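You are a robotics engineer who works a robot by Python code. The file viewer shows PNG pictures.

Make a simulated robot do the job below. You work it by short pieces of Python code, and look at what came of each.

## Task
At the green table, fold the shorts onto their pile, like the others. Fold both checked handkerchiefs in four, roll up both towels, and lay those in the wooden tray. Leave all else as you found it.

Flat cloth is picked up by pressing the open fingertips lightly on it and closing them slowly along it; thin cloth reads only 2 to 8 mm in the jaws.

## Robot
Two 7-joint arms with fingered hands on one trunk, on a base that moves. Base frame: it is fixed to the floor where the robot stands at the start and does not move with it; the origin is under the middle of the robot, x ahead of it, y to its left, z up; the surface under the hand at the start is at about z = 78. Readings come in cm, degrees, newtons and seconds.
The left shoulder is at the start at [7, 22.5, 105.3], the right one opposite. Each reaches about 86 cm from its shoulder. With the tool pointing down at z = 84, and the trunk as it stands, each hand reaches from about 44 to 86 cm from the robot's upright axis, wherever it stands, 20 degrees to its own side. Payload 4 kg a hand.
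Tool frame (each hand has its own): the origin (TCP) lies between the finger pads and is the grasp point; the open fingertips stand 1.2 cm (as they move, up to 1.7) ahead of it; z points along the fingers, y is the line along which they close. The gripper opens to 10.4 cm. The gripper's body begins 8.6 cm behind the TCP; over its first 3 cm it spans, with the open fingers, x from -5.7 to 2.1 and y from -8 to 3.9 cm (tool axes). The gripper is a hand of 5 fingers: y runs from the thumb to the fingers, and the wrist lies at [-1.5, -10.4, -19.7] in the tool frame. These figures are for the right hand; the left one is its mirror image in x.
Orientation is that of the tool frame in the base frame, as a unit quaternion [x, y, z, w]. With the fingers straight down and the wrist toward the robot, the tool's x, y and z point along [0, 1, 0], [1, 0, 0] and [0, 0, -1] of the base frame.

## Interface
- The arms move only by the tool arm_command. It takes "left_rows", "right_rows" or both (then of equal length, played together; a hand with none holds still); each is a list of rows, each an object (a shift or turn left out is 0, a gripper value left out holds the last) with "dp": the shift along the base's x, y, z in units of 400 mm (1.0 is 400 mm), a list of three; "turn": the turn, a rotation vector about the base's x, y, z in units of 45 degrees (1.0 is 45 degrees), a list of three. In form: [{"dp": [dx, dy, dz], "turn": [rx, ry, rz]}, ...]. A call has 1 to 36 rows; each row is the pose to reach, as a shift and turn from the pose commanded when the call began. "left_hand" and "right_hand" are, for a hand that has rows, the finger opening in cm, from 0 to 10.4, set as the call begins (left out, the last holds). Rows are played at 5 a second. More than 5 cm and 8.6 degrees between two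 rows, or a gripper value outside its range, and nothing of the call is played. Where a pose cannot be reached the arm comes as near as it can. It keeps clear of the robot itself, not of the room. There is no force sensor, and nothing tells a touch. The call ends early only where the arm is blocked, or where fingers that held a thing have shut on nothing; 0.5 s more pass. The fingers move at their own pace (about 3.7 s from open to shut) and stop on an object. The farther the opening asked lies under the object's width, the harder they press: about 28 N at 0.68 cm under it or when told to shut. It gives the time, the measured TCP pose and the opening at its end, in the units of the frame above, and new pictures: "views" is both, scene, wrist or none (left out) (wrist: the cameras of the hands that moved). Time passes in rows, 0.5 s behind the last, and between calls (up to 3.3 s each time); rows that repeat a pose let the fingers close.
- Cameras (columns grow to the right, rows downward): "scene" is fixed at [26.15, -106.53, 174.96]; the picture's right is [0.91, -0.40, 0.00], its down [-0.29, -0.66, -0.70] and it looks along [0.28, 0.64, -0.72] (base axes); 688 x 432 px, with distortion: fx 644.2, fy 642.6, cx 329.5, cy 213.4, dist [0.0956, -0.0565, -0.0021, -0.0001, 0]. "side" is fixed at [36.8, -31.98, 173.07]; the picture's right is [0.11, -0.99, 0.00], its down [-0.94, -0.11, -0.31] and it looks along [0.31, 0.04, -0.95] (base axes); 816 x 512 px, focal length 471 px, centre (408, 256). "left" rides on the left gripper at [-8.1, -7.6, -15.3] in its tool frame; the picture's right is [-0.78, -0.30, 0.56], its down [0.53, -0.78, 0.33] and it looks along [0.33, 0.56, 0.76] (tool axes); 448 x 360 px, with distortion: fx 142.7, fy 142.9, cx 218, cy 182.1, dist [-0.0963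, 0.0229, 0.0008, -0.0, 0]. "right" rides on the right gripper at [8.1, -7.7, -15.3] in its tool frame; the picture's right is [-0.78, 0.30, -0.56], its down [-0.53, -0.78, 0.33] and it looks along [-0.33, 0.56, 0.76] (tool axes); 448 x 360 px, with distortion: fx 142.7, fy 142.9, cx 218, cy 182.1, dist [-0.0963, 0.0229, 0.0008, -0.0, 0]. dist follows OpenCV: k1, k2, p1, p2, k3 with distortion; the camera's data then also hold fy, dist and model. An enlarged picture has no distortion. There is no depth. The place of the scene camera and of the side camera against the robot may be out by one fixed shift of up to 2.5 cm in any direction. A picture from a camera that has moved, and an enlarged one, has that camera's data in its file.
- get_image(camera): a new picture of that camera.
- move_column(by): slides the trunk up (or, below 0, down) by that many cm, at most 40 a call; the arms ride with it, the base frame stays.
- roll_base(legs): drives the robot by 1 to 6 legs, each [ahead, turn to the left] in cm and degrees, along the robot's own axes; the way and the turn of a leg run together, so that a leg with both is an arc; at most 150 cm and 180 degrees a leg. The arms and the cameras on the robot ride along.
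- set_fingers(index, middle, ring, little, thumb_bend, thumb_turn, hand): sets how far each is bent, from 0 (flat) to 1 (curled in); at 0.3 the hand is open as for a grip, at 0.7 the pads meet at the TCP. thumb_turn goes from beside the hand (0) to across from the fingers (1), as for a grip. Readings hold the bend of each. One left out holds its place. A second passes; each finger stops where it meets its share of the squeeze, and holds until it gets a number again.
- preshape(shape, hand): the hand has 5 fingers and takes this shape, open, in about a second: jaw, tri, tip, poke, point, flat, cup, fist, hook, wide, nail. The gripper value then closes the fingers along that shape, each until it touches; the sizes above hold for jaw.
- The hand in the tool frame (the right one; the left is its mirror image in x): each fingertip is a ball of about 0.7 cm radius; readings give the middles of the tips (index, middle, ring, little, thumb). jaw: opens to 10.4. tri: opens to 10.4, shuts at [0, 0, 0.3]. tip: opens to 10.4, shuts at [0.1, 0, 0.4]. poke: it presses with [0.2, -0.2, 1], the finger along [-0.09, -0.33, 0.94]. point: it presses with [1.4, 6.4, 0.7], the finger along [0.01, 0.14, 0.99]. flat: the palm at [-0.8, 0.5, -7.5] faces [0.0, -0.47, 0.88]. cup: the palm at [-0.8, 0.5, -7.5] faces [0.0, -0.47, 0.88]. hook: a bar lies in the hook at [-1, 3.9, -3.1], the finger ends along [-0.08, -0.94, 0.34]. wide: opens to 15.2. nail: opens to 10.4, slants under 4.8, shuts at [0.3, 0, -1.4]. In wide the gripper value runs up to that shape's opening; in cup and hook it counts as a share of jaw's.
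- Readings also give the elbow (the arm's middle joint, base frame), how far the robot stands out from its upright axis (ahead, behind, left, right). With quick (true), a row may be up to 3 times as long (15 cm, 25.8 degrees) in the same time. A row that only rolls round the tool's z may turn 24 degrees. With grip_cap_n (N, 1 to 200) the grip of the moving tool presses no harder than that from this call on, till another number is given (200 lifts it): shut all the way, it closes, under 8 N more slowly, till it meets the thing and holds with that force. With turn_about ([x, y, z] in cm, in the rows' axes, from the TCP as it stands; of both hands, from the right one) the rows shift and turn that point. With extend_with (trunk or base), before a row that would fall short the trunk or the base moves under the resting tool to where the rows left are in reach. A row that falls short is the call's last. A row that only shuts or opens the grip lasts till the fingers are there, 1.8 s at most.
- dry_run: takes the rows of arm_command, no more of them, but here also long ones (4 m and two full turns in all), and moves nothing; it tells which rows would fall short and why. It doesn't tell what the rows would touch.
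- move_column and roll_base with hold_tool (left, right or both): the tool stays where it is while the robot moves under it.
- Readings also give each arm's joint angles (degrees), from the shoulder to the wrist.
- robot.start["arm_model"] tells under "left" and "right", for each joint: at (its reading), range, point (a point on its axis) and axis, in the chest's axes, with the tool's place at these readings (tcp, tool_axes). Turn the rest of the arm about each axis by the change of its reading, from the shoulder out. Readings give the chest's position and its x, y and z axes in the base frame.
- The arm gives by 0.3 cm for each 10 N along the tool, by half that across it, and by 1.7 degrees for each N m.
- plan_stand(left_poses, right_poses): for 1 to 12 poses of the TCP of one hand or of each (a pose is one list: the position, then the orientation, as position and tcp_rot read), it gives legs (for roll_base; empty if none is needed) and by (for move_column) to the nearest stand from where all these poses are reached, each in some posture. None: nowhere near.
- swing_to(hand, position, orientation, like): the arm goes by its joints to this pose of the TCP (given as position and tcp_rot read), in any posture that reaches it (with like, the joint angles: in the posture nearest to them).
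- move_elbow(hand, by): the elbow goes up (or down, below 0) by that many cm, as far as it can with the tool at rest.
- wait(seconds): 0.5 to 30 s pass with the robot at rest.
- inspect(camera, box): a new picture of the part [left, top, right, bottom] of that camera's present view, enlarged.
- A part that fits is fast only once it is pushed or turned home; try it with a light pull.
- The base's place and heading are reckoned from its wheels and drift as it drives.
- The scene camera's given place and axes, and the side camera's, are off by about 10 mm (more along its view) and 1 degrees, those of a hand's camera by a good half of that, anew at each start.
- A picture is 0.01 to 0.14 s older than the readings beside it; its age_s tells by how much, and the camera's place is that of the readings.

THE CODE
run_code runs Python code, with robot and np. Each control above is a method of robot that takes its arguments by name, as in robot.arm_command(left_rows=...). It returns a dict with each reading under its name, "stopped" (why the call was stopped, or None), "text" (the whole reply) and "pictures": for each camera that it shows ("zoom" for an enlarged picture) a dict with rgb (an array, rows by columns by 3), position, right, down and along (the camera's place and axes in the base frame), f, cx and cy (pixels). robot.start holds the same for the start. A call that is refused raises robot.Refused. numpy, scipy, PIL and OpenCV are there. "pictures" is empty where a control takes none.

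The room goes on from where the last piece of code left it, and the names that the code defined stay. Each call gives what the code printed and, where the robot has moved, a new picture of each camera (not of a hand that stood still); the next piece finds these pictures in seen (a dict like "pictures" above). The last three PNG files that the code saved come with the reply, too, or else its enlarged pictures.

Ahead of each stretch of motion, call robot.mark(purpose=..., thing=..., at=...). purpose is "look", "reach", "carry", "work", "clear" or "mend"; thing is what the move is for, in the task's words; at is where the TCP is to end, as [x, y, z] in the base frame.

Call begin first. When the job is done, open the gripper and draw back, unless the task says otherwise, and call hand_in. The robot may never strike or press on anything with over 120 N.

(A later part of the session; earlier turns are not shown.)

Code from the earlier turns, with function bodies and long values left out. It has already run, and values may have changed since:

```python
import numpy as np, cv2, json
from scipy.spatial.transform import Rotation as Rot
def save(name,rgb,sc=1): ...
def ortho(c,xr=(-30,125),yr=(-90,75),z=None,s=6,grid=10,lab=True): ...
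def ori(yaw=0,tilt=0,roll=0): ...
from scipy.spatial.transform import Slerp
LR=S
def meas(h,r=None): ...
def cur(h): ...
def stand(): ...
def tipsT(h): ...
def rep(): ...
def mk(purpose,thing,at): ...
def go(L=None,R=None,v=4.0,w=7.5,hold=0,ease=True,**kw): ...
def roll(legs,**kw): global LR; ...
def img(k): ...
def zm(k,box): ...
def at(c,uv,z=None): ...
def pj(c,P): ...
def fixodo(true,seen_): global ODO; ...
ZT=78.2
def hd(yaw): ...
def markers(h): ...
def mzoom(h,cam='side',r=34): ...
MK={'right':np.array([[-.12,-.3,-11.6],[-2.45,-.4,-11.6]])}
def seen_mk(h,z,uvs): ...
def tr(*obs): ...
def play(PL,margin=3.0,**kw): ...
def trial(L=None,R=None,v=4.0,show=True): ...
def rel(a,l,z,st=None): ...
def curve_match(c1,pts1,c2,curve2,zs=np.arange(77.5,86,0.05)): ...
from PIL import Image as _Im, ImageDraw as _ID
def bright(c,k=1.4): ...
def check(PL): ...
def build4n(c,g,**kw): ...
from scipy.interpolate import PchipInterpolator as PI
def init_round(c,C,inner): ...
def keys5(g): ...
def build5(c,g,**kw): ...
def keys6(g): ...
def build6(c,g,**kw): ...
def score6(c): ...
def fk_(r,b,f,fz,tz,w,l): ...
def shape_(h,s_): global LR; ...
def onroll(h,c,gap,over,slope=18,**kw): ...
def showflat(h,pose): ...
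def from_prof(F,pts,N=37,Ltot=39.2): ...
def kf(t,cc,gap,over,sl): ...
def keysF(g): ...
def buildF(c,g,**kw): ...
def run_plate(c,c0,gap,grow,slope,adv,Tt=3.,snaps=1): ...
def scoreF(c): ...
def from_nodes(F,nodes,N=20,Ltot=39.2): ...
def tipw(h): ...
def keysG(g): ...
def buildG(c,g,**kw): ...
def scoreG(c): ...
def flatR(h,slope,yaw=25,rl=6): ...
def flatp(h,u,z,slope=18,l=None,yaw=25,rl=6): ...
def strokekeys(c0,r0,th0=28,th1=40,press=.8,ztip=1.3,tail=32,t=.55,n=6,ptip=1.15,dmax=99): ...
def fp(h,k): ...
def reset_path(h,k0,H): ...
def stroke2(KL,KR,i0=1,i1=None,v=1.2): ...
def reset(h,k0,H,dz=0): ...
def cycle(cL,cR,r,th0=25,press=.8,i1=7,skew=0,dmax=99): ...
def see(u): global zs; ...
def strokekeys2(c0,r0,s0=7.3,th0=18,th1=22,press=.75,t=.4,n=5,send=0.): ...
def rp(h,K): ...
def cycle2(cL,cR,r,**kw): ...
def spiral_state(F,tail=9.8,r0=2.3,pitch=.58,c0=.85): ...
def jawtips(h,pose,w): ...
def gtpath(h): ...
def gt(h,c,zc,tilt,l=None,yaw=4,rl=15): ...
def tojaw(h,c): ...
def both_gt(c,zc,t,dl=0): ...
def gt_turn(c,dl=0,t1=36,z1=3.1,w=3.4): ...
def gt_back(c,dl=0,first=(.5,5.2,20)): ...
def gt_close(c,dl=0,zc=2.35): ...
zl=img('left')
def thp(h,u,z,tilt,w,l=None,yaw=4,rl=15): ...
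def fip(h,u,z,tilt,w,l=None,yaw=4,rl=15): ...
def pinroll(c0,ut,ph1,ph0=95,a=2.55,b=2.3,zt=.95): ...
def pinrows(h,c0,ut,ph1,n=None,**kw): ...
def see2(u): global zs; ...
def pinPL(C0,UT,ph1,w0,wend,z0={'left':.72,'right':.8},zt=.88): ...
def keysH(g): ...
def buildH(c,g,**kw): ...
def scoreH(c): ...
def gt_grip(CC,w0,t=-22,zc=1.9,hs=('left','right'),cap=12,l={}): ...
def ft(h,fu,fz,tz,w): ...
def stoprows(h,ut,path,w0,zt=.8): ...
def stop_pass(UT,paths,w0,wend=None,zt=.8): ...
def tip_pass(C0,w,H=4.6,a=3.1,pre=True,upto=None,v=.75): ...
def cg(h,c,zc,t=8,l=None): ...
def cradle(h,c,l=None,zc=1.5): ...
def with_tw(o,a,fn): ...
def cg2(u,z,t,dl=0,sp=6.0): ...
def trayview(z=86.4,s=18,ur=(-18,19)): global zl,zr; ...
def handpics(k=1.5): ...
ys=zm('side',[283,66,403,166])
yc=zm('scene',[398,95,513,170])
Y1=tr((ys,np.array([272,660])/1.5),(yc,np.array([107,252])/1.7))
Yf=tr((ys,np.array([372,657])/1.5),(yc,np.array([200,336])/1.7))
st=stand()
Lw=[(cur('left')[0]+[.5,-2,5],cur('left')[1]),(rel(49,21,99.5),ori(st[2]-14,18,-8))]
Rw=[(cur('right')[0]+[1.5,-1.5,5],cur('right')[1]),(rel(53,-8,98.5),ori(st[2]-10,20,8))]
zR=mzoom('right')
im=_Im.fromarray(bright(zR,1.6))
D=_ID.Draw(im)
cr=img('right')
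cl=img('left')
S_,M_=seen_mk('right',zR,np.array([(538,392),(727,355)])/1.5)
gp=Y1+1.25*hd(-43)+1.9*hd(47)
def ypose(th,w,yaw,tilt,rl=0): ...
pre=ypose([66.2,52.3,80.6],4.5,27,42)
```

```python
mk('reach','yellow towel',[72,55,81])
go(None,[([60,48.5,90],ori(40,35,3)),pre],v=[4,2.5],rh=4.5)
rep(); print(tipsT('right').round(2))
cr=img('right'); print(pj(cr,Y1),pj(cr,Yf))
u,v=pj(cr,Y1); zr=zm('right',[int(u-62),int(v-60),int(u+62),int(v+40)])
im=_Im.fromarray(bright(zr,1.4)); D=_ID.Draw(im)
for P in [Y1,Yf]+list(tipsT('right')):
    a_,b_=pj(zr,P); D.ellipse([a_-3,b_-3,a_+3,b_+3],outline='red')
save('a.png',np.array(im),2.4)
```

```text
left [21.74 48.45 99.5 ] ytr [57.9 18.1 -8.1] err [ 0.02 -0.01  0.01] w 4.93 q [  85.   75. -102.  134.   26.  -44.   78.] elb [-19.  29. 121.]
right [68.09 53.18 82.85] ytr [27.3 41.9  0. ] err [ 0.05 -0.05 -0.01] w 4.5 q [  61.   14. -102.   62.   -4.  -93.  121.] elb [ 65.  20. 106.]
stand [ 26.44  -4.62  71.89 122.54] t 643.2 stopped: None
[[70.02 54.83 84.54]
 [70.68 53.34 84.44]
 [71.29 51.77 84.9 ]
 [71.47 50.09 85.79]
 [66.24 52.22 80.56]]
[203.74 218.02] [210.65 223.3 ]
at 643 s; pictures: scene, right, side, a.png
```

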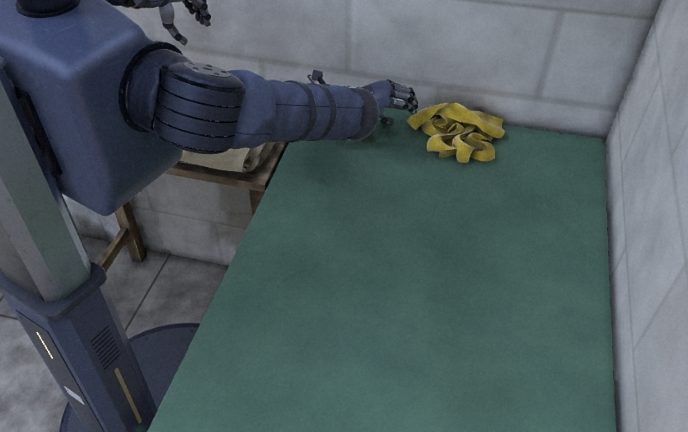

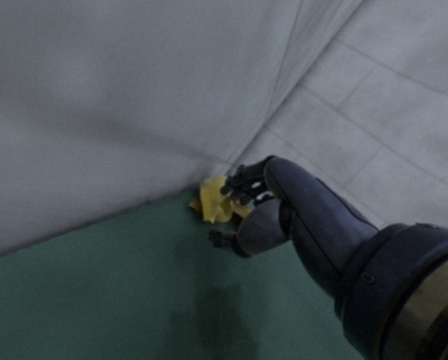

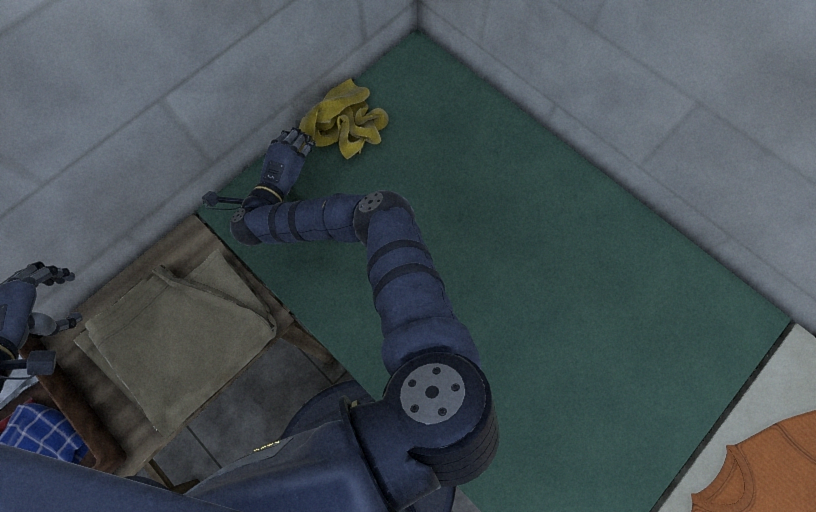

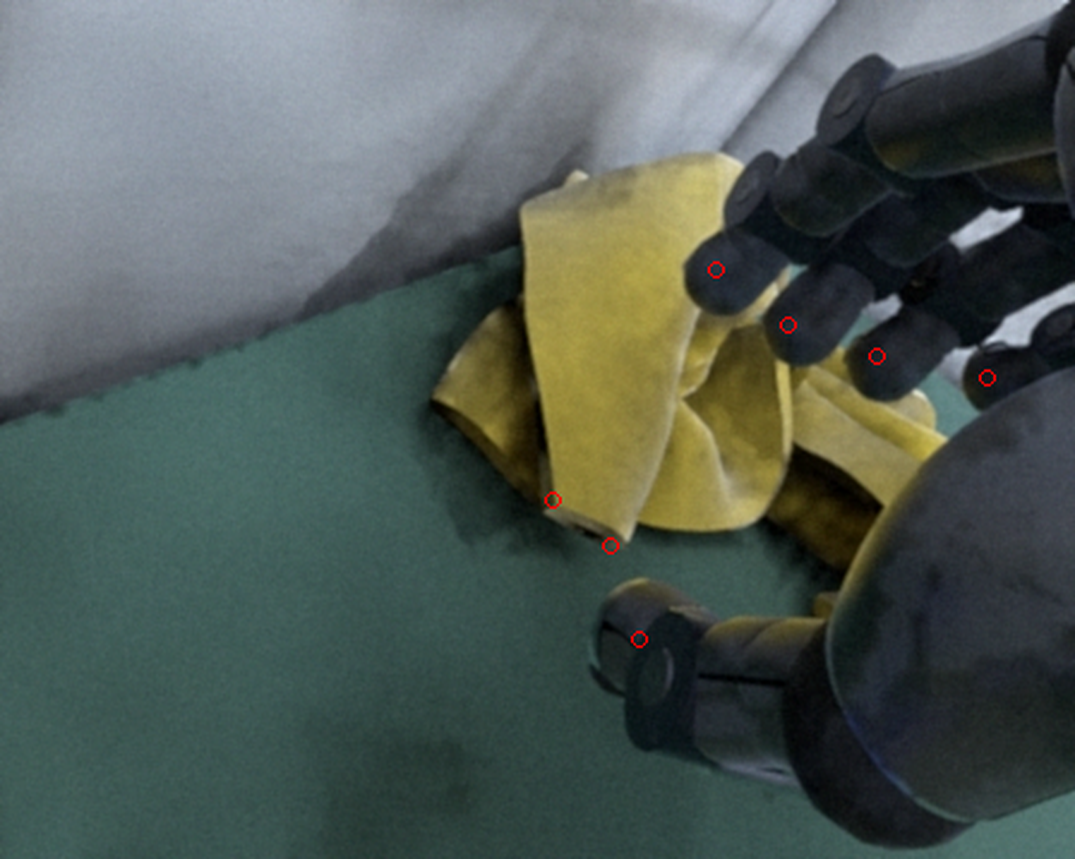

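```python
k=2.4
for uv in [(435,402),(500,470),(548,512),(590,535),(628,541),(500,310)]:
    print(uv,at(zr,np.array(uv)/k,78.45).round(2),at(zr,np.array(uv)/k,79.0).round(2))
Y1h=tr((zr,np.array([556,503])/k),(yc,np.array([107,252])/1.7),(ys,np.array([272,660])/1.5))
Yfh=tr((zr,np.array([628,541])/k),(yc,np.array([200,336])/1.7),(ys,np.array([372,657])/1.5))
eA=curve_match(ys,np.array([(267,630),(262,590),(260,530),(275,470),(300,400)])/1.5,zr,np.array([(556,503),(545,430),(528,330),(522,210)])/k)
z2=zm('right',[int(u-24),int(v-22),int(u+24),int(v+12)]); save('a.png',np.clip(255*(z2['rgb']/255.)**.6*1.1,0,255).astype(np.uint8),2.4)
```

```text
(435, 402) [71.93 57.65 78.45] [70.8  57.44 79.  ]
(500, 470) [71.58 55.78 78.45] [70.47 55.66 79.  ]
(548, 512) [71.58 54.56 78.45] [70.47 54.51 79.  ]
(590, 535) [72.02 53.67 78.45] [70.89 53.67 79.  ]
(628, 541) [72.93 53.01 78.45] [71.75 53.04 79.  ]
(500, 310) [78.1  58.92 78.45] [76.64 58.64 79.  ]
[69.83 54.49 79.56] [0.03 0.18 0.2 ]
[72.34 53.03 78.67] [0.05 0.14 0.11]
[178. 420.] [70.45 55.26 80.  ] 0.5
[174.67 393.33] [71.14 56.14 80.4 ] 0.5
[173.33 353.33] [72.28 57.33 81.  ] 0.5
[183.33 313.33] [73.87 58.37 81.3 ] 0.2
[200.   266.67] [75.95 59.57 81.45] 1.5
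at 643 s; pictures: a.png
```

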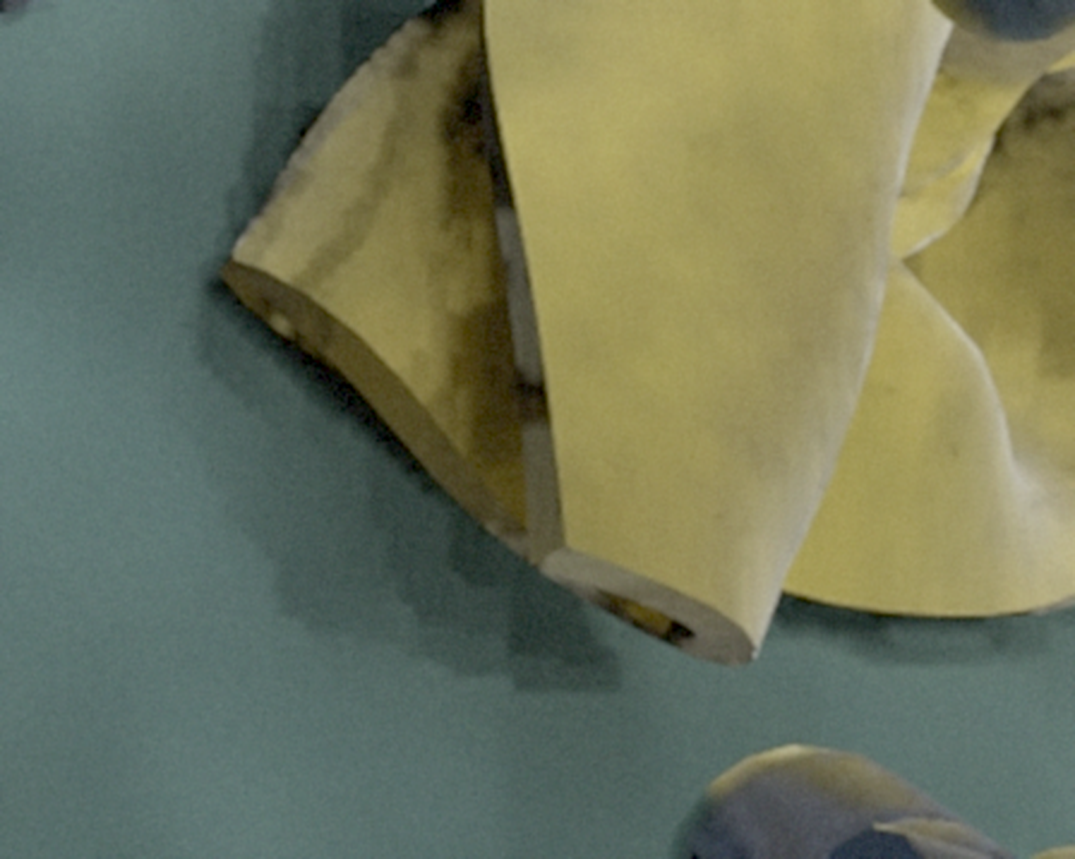

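```python
W=[ypose([68.2,54.7,79.3],3.2,31,45),ypose([69.6,55.15,79.0],3.2,32,46),ypose([70.5,55.1,79.05],3.2,32,46),ypose([71.15,54.85,79.5],3.2,31,46)]
trial(None,W,v=[1.2,.7,.45,.4])
go(None,W,v=[1.2,.7,.45,.4],rh=3.2,margin=2)
print(tipsT('right').round(2))
def rlook(h='right',hw=38,k=2.4,name='a.png',g=.7):
    global zr,zl
    c=img(h); u,v=pj(c,meas(h)[0]); z=zm(h,[int(u-hw*1.25),int(v-hw),int(u+hw*1.25),int(v+hw)])
    if h=='right': zr=z
    else: zl=z
    save(name,np.clip(255*(z['rgb']/255.)**g*1.1,0,255).astype(np.uint8),k)
rlook()
yc2=zm('scene',[385,85,475,145]); save('b.png',bright(yc2,1.35),1.4)
```

```text
10 rows: every row is in reach
    right [  60.   13. -105.   50.   -8.  -82.  125.] [ 64.  20. 106.] (np.float64(3.5), 'cam/wallL', 4)
[[73.44 56.75 82.38]
 [74.31 55.31 82.34]
 [74.65 53.67 82.38]
 [74.82 51.96 83.35]
 [71.59 55.05 79.86]]
at 646 s; pictures: scene, right, side, a.png, b.png
```

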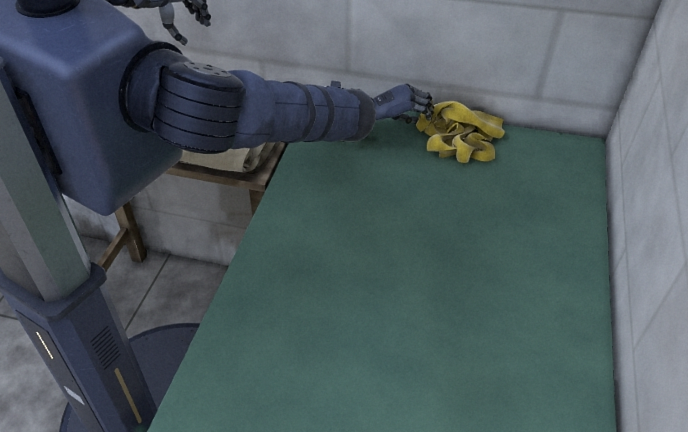

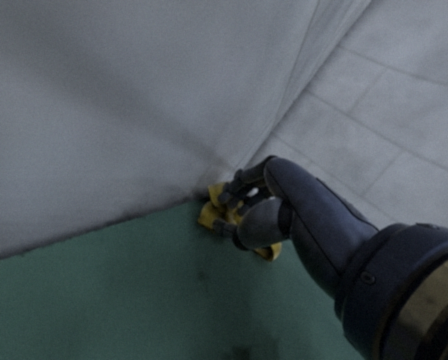

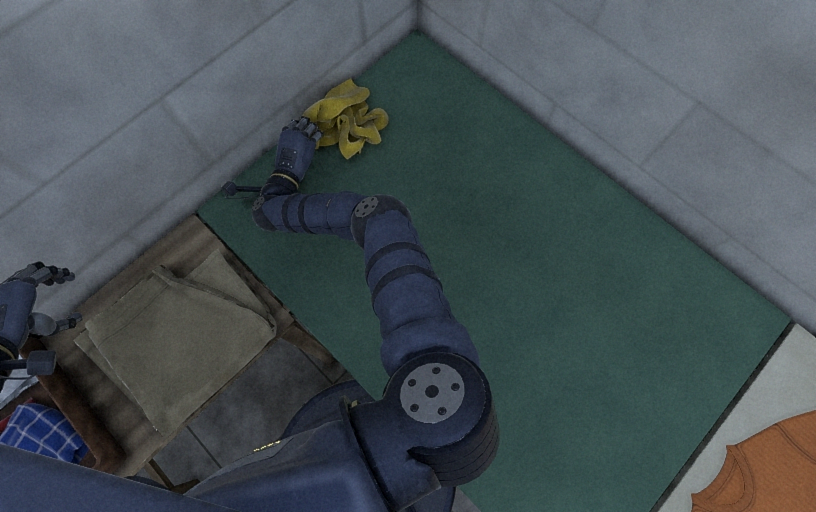

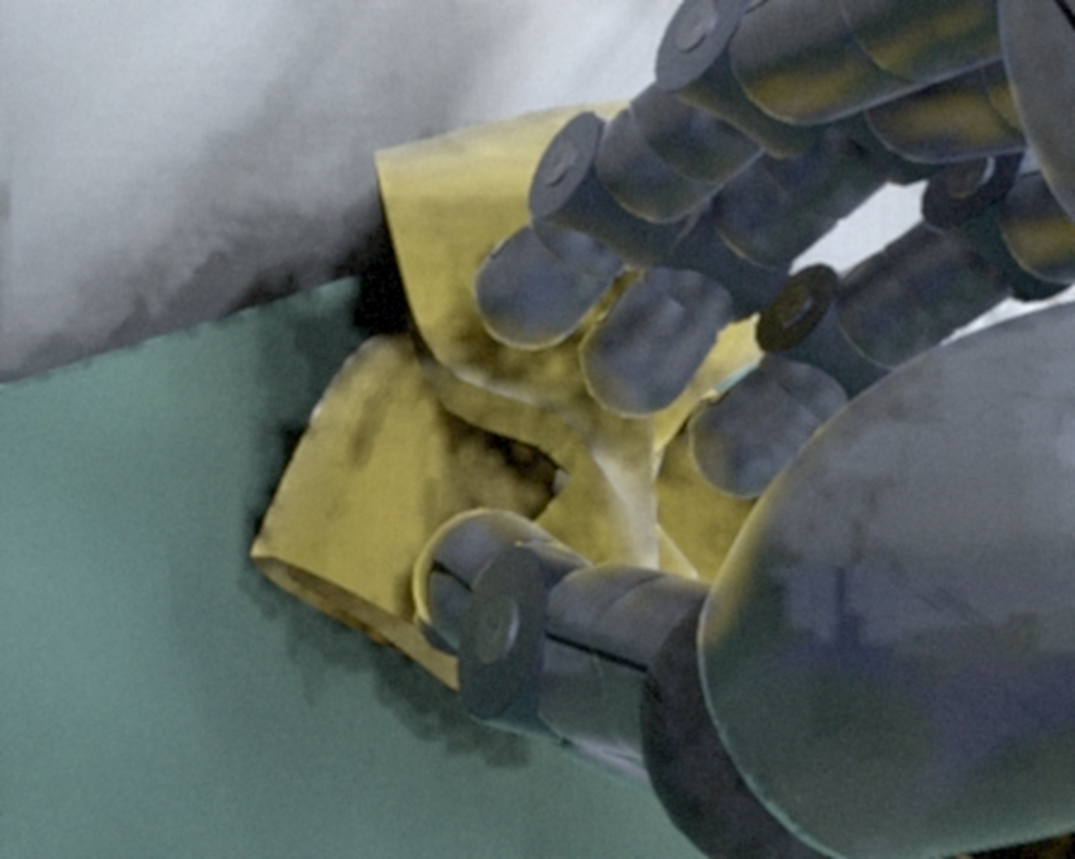

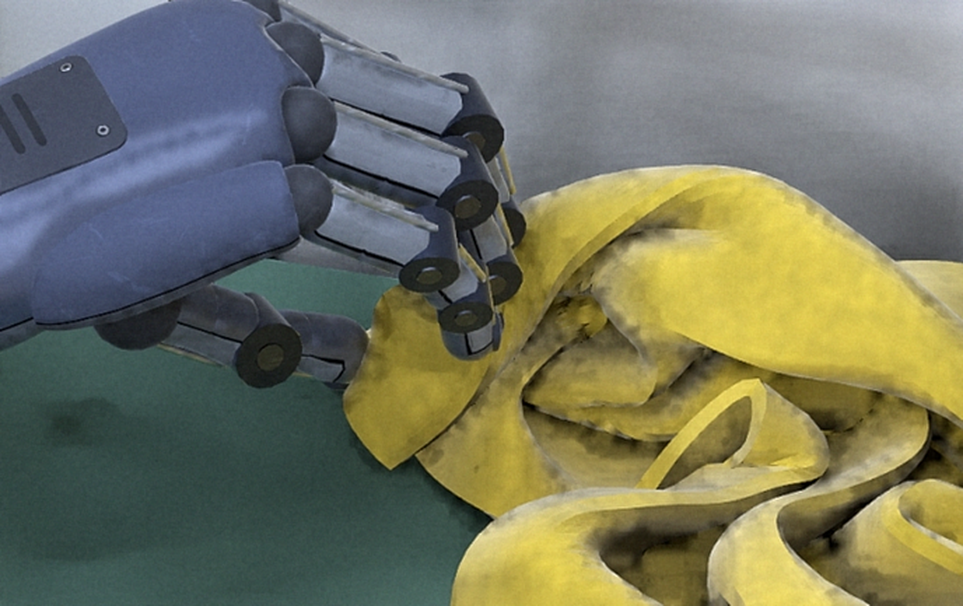

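```python
yc3=zm('scene',[404,104,440,136]); 
im=_Im.fromarray(bright(yc3,1.4)); D=_ID.Draw(im)
for P in list(tipsT('right')):
    a_,b_=pj(yc3,P); D.ellipse([a_-3,b_-3,a_+3,b_+3],outline='red')
save('b.png',np.array(im),1.6)
e=curve_match(zr,np.array([(415,320),(440,375),(490,392),(550,408),(590,445),(610,490)])/2.4,yc2,np.array([(525,200),(440,260),(395,285),(378,300),(365,345),(345,400),(355,430),(390,470)])/1.4)
print(at(yc2,np.array([390,470])/1.4,78.6))
ys2=zm('side',[283,100,343,165]); save('c.png',bright(ys2,1.5),1.2)
```

```text
[172.92 133.33] [73.97 57.67 81.05] 1.4
[183.33 156.25] [73.31 56.92 80.9 ] 0.7
[204.17 163.33] [73.07 56.29 81.2 ] 1.4
[229.17 170.  ] [72.94 55.6  81.55] 1.6
[245.83 185.42] [72.79 54.97 81.55] 2.3
[254.17 204.17] [72.57 54.48 81.35] 0.1
[73.57 52.36 78.6 ]
at 646 s; pictures: b.png, c.png
```

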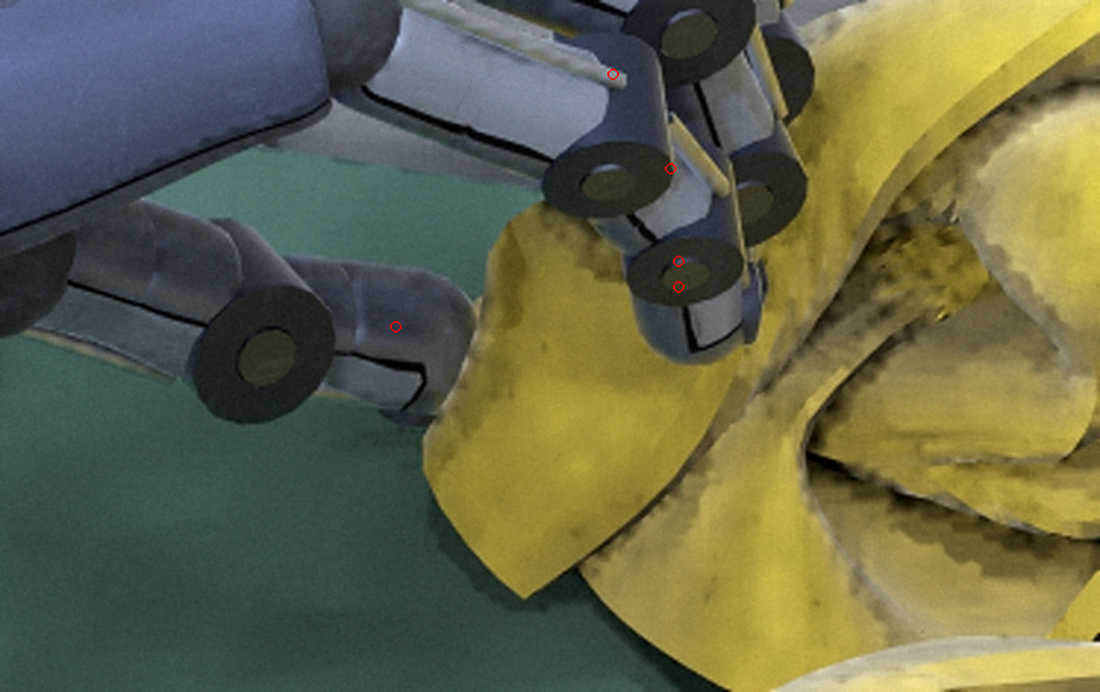

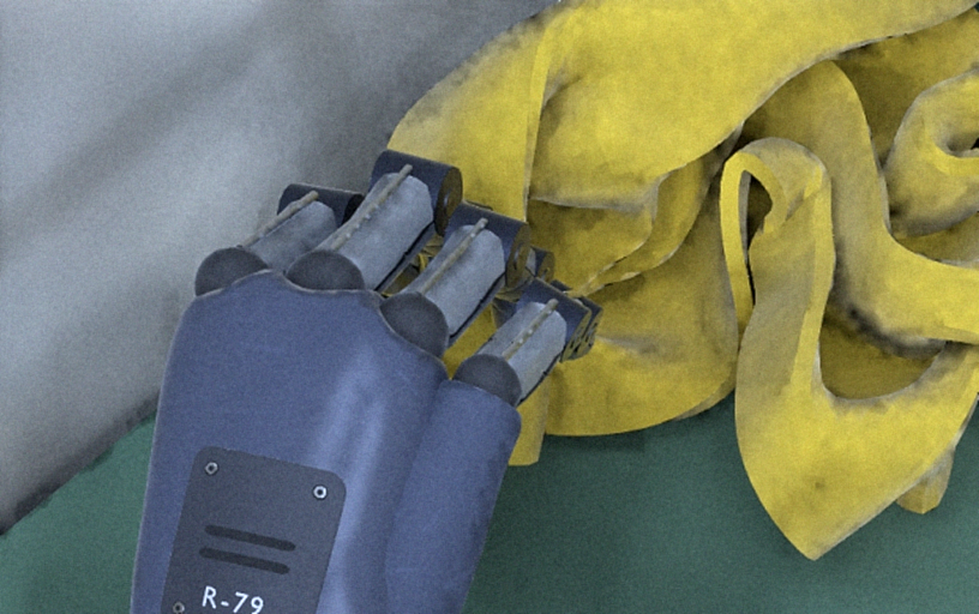

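```python
w_=LR['right_gripper_width']; print(w_)
def ypose2(th,yaw,tilt,rl=0):
    R=ori(yaw,tilt,rl); return (np.array(th,float)-R@np.array(LR['right_fingertips'])[4],R)
W=[ypose2([72.3,55.6,79.8],29,48),ypose2([73.2,55.6,79.85],28,49),ypose2([74.0,55.3,80.05],27,49)]
trial(None,W,v=[.5,.5,.45])
go(None,W,v=[.5,.5,.45],margin=2)
print(tipsT('right').round(2))
rlook()
yc2=zm('scene',[395,90,465,140]); save('b.png',bright(yc2,1.35),1.4)
```

```text
2.12
7 rows: every row is in reach
    right [  59.   10. -106.   41.   -8.  -81.  126.] [ 62.  20. 105.] (np.float64(2.3), 'cam/wallL', 5)
[[75.86 56.8  82.7 ]
 [76.59 55.28 82.58]
 [76.68 53.63 82.51]
 [76.73 51.84 83.45]
 [74.03 55.28 80.04]]
at 647 s; pictures: scene, right, side, a.png, b.png
```

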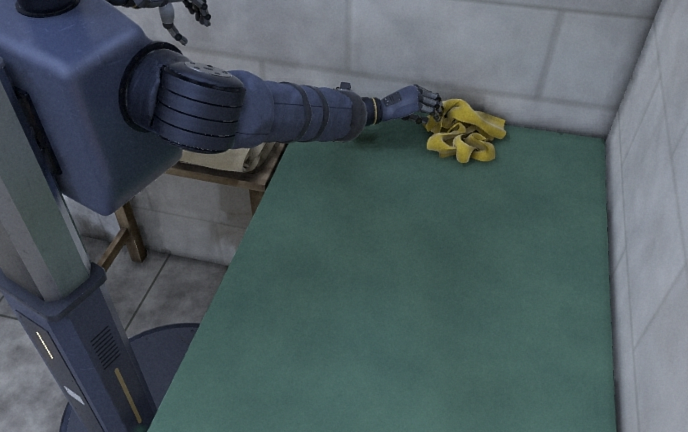

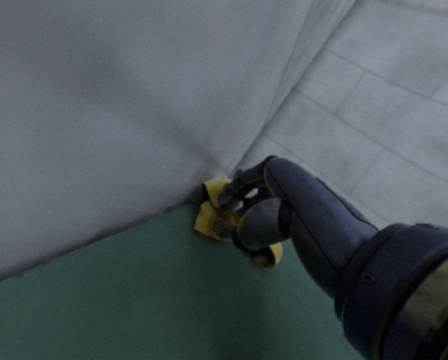

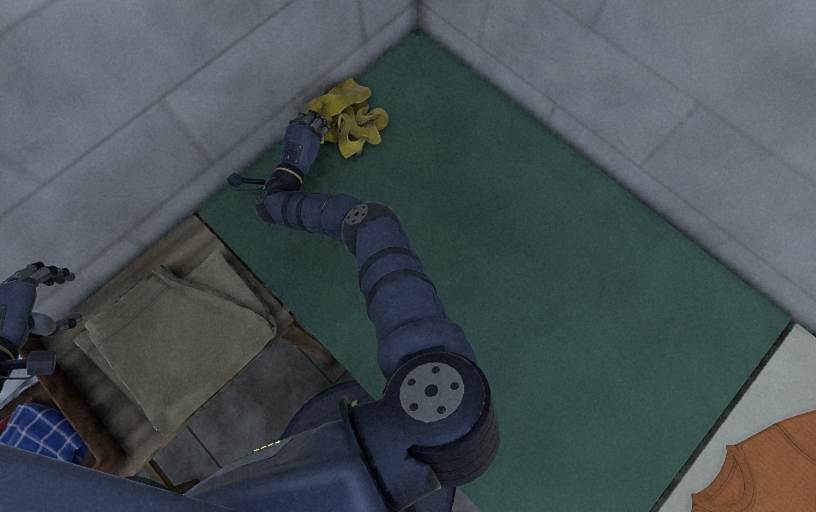

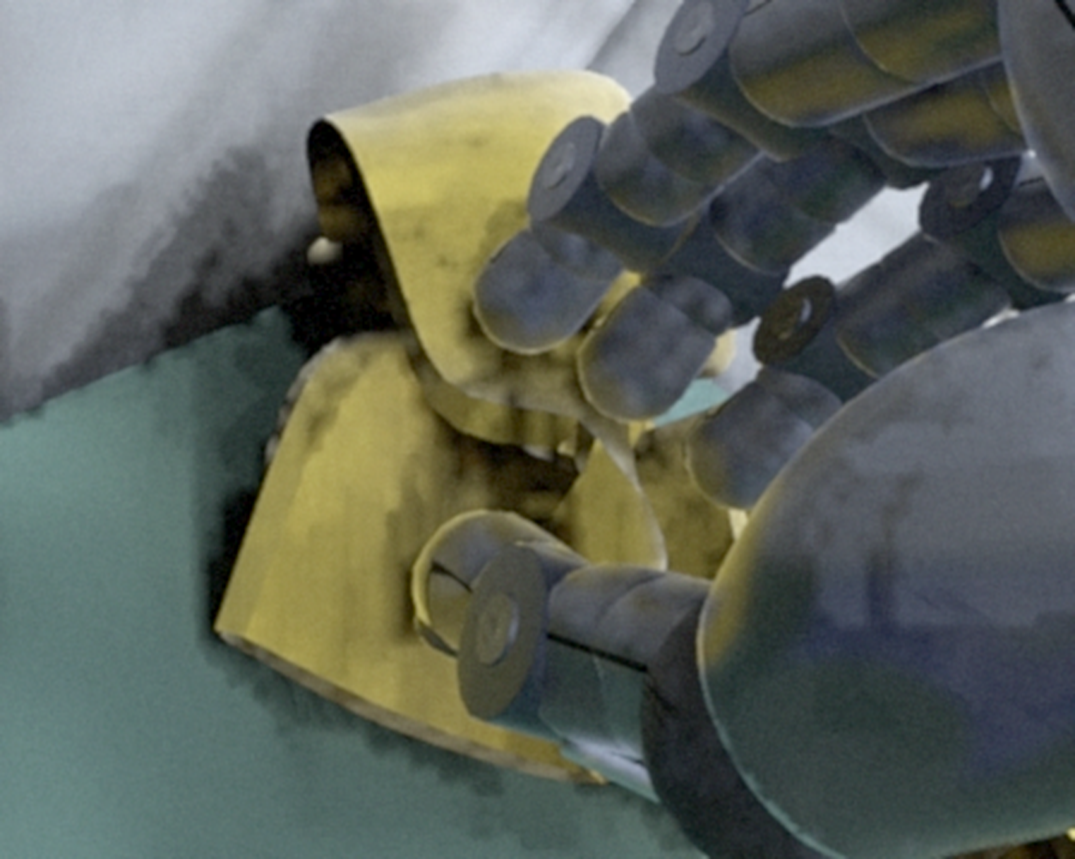

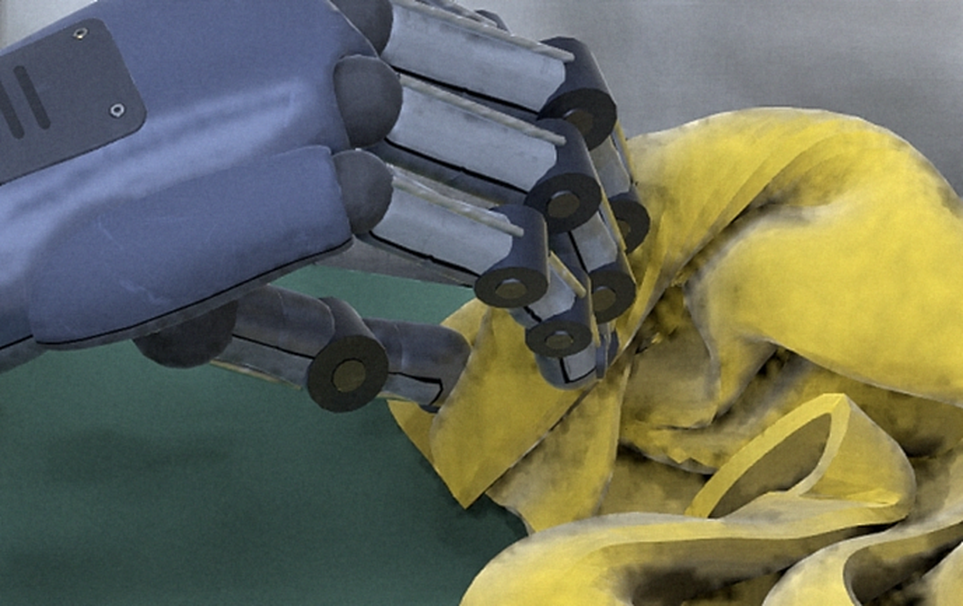

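```python
mk('mend','yellow towel',[75.5,55.5,82])
W=[ypose([74.0,55.4,79.95],4.3,24,50,14)]
print(W[0][0])
trial(None,W,v=.3)
p0,R0_=cur('right'); sl=Slerp([0,1],Rot.from_matrix([R0_,W[0][1]]))
play({'right':[(p0+(W[0][0]-p0)*t,sl(t).as_matrix()) for t in (.25,.5,.75,1,1)]},rh=4.3,margin=2)
print(tipsT('right').round(2),LR['right_gripper_width'])
rlook()
yc2=zm('scene',[395,90,465,140]); save('b.png',bright(yc2,1.35),1.4)
```

```text
[75.76 55.54 82.33]
5 rows: every row is in reach
    right [  58.   11. -103.   40.  -10.  -83.  139.] [ 63.  20. 105.] (np.float64(2.3), 'cam/wallL', 0)
[[77.78 56.55 84.31]
 [78.48 55.03 84.01]
 [78.83 53.44 83.89]
 [78.86 51.57 84.37]
 [74.2  55.44 80.04]] 4.21
at 649 s; pictures: scene, right, side, a.png, b.png
```

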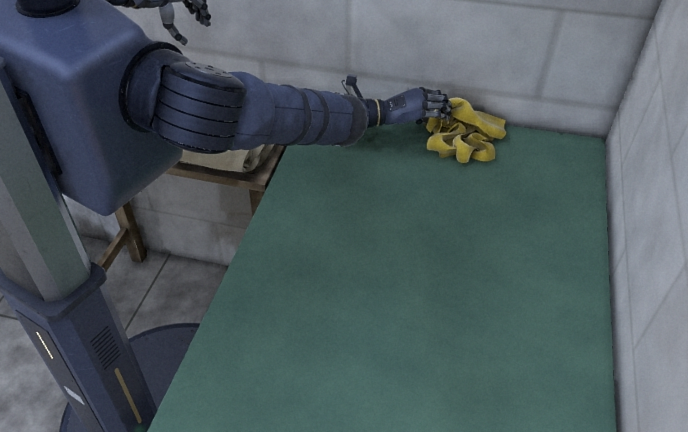

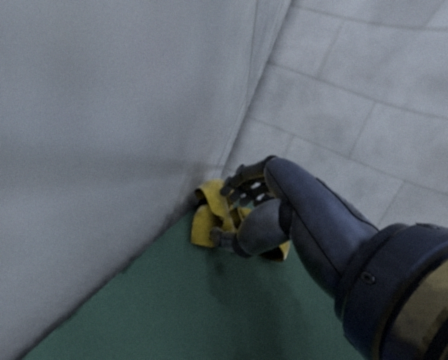

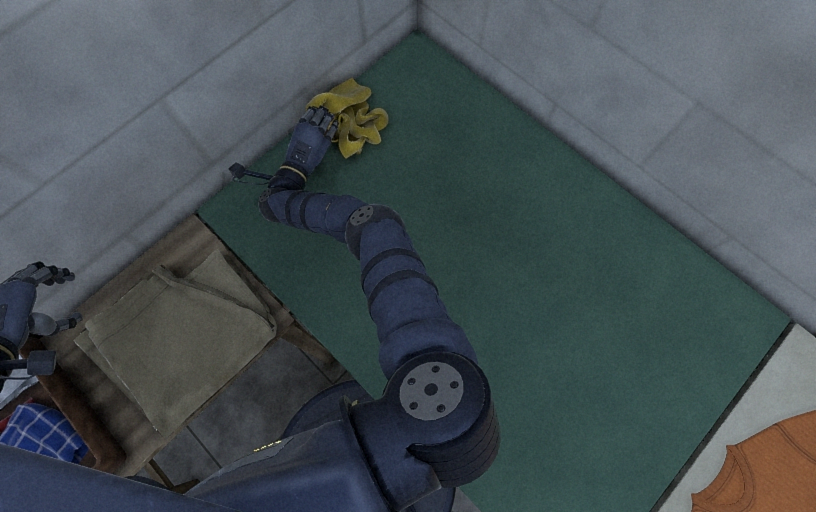

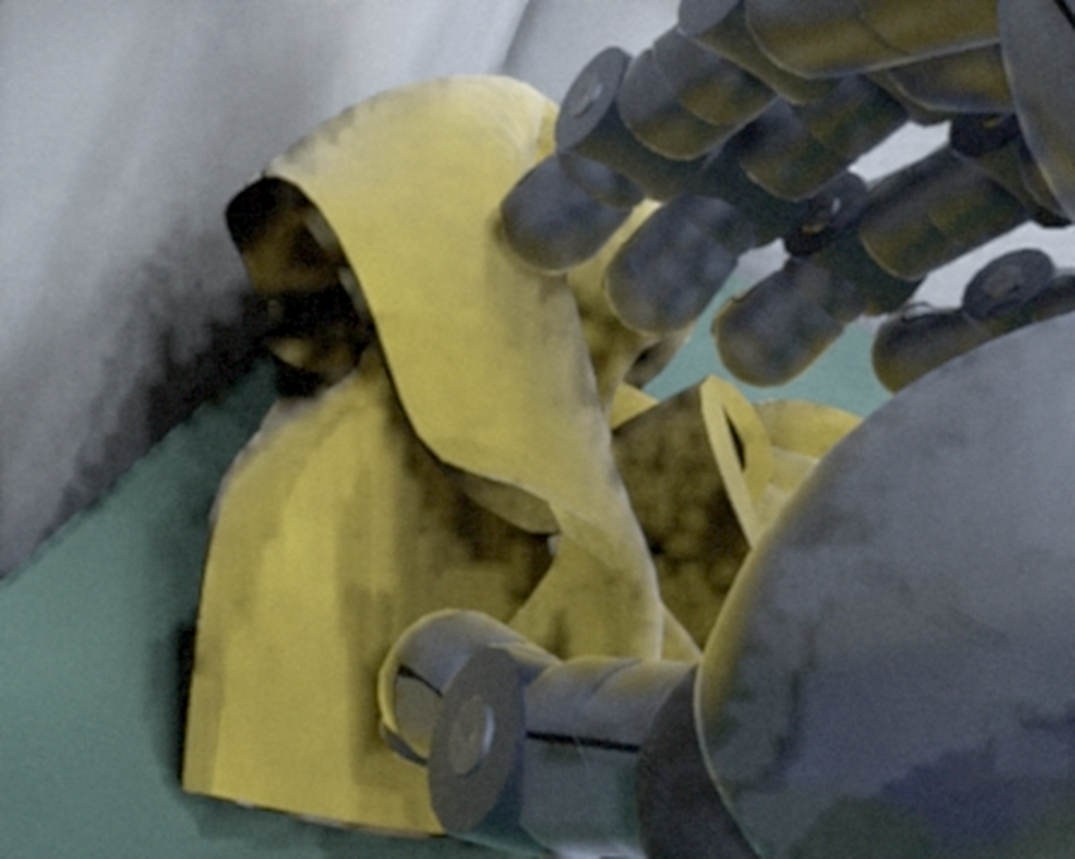

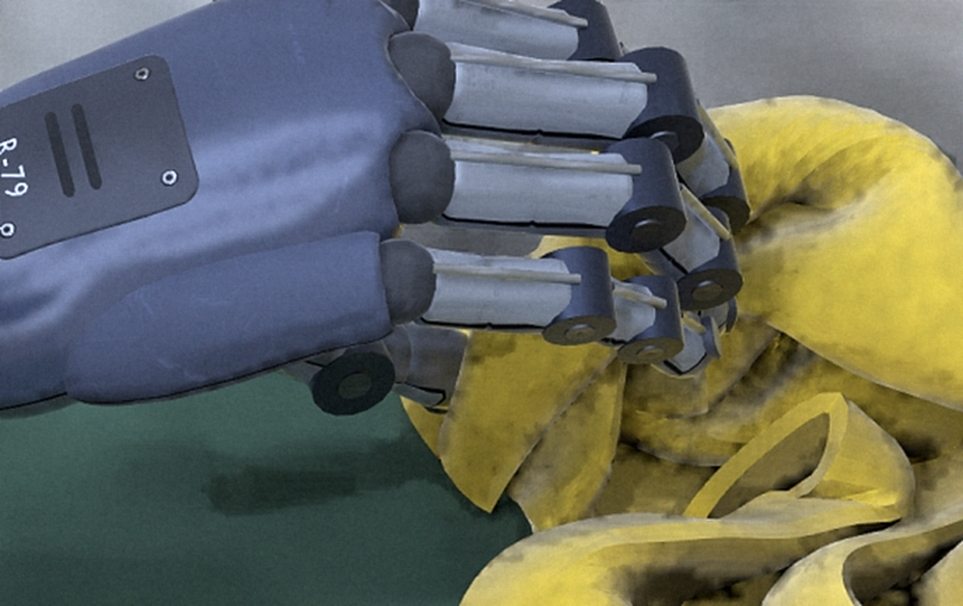

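```python
mk('reach','yellow towel',[77.6,55.5,82.2])
K=np.array([(0,74.2,55.44,80.04,4.3),(2,75.3,55.5,80.35,3.2),(4,76.4,55.35,80.55,2.1),(7,77.15,55.25,81.25,.5),(9,77.15,55.25,81.25,.5)])
f_=PI(K[:,0],K[:,1:]); PL={'right':[ypose(f_(r)[:3],f_(r)[3],24,50+min(r,4)*.5,14) for r in range(1,10)]}
check(PL); play(PL,rh=0,margin=1.5)
print(tipsT('right').round(2),LR['right_gripper_width'],LR['stopped'])
rlook()
yc2=zm('scene',[395,90,475,145]); save('b.png',bright(yc2,1.35),1.4)
```

```text
right step 0.6 cm 0.5 deg [  57.   11. -103.   37.  -12.  -81.  141.] [ 63.  20. 104.] (np.float64(2.4), 'wrist/green', 4)
[[78.06 56.14 82.41]
 [78.78 54.52 81.92]
 [78.61 52.88 81.4 ]
 [78.54 50.95 82.02]
 [77.15 55.43 80.94]] 0.0 None
at 651 s; pictures: scene, right, side, a.png, b.png
```

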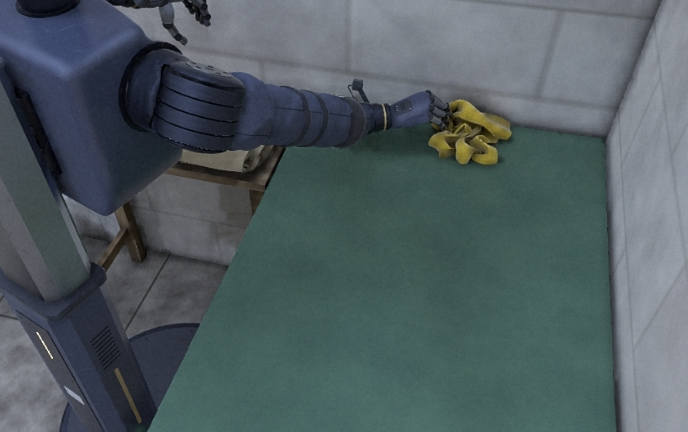

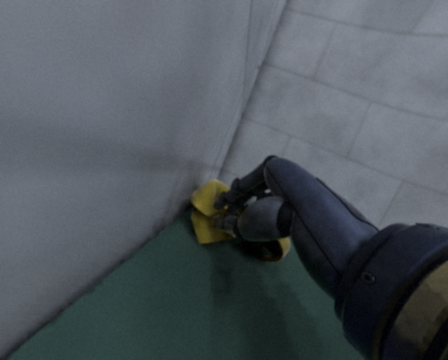

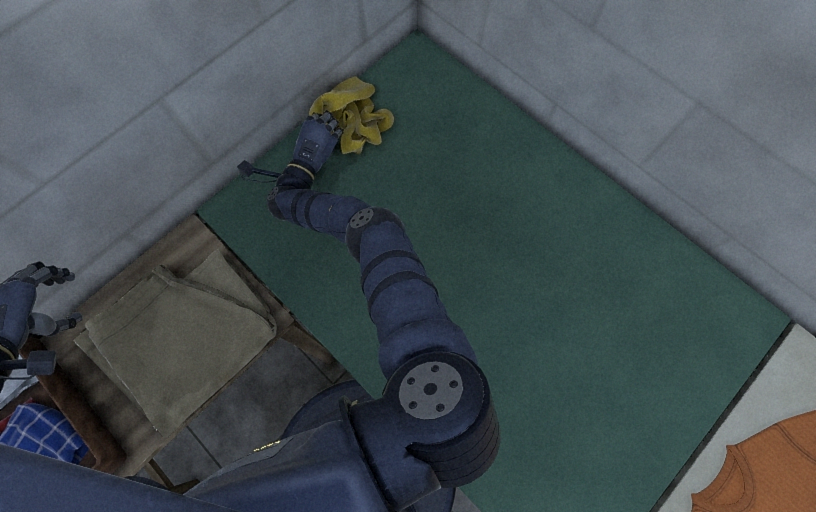

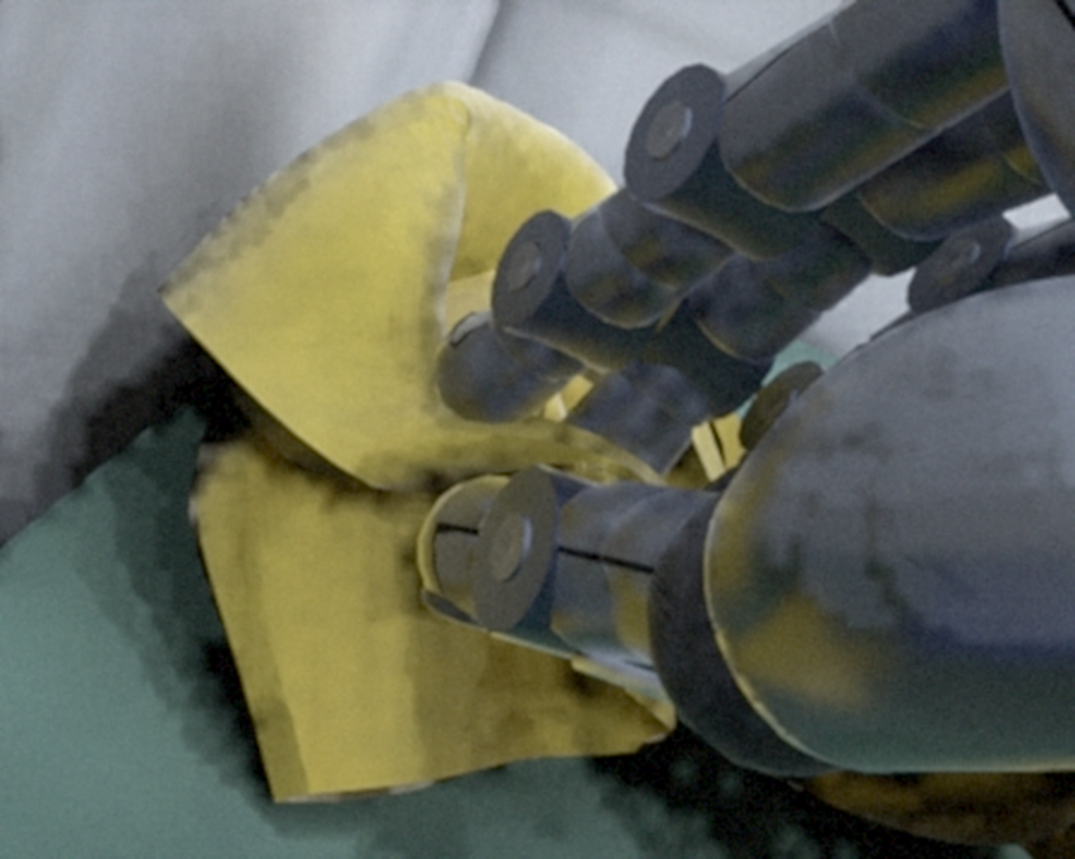

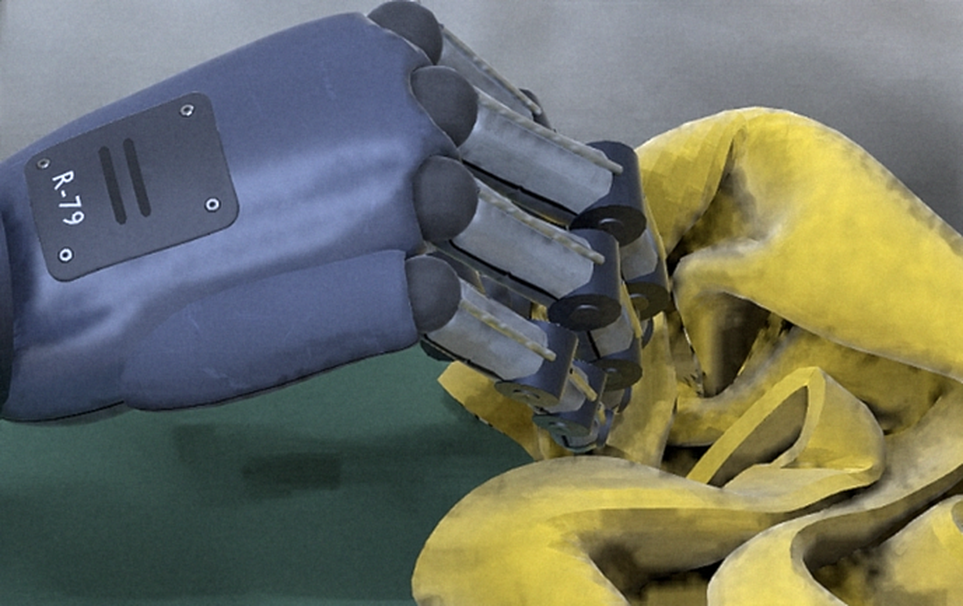

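```python
mk('carry','yellow towel',[70,40,96])
p,R=cur('right')
W=[(p+[-1.2,-.6,3],R),([73,49,90],ori(32,46,12)),([71,41,97],ori(42,38,10))]
trial(None,W,v=[1.2,2.5,3])
go(None,W,v=[1.2,2.5,3],margin=1.5)
print(LR['right_gripper_width'],LR['stopped'])
rlook(hw=60)
yc2=zm('scene',[345,35,515,175]); save('b.png',bright(yc2,1.35),1.6)
```

```text
11 rows: every row is in reach
    right [  73.   54. -104.  120.   -7.  -94.  120.] [ 80.   6. 116.] (np.float64(2.9), 'wrist/green', 0)
0.0 None
at 654 s; pictures: scene, right, side, a.png, b.png
```

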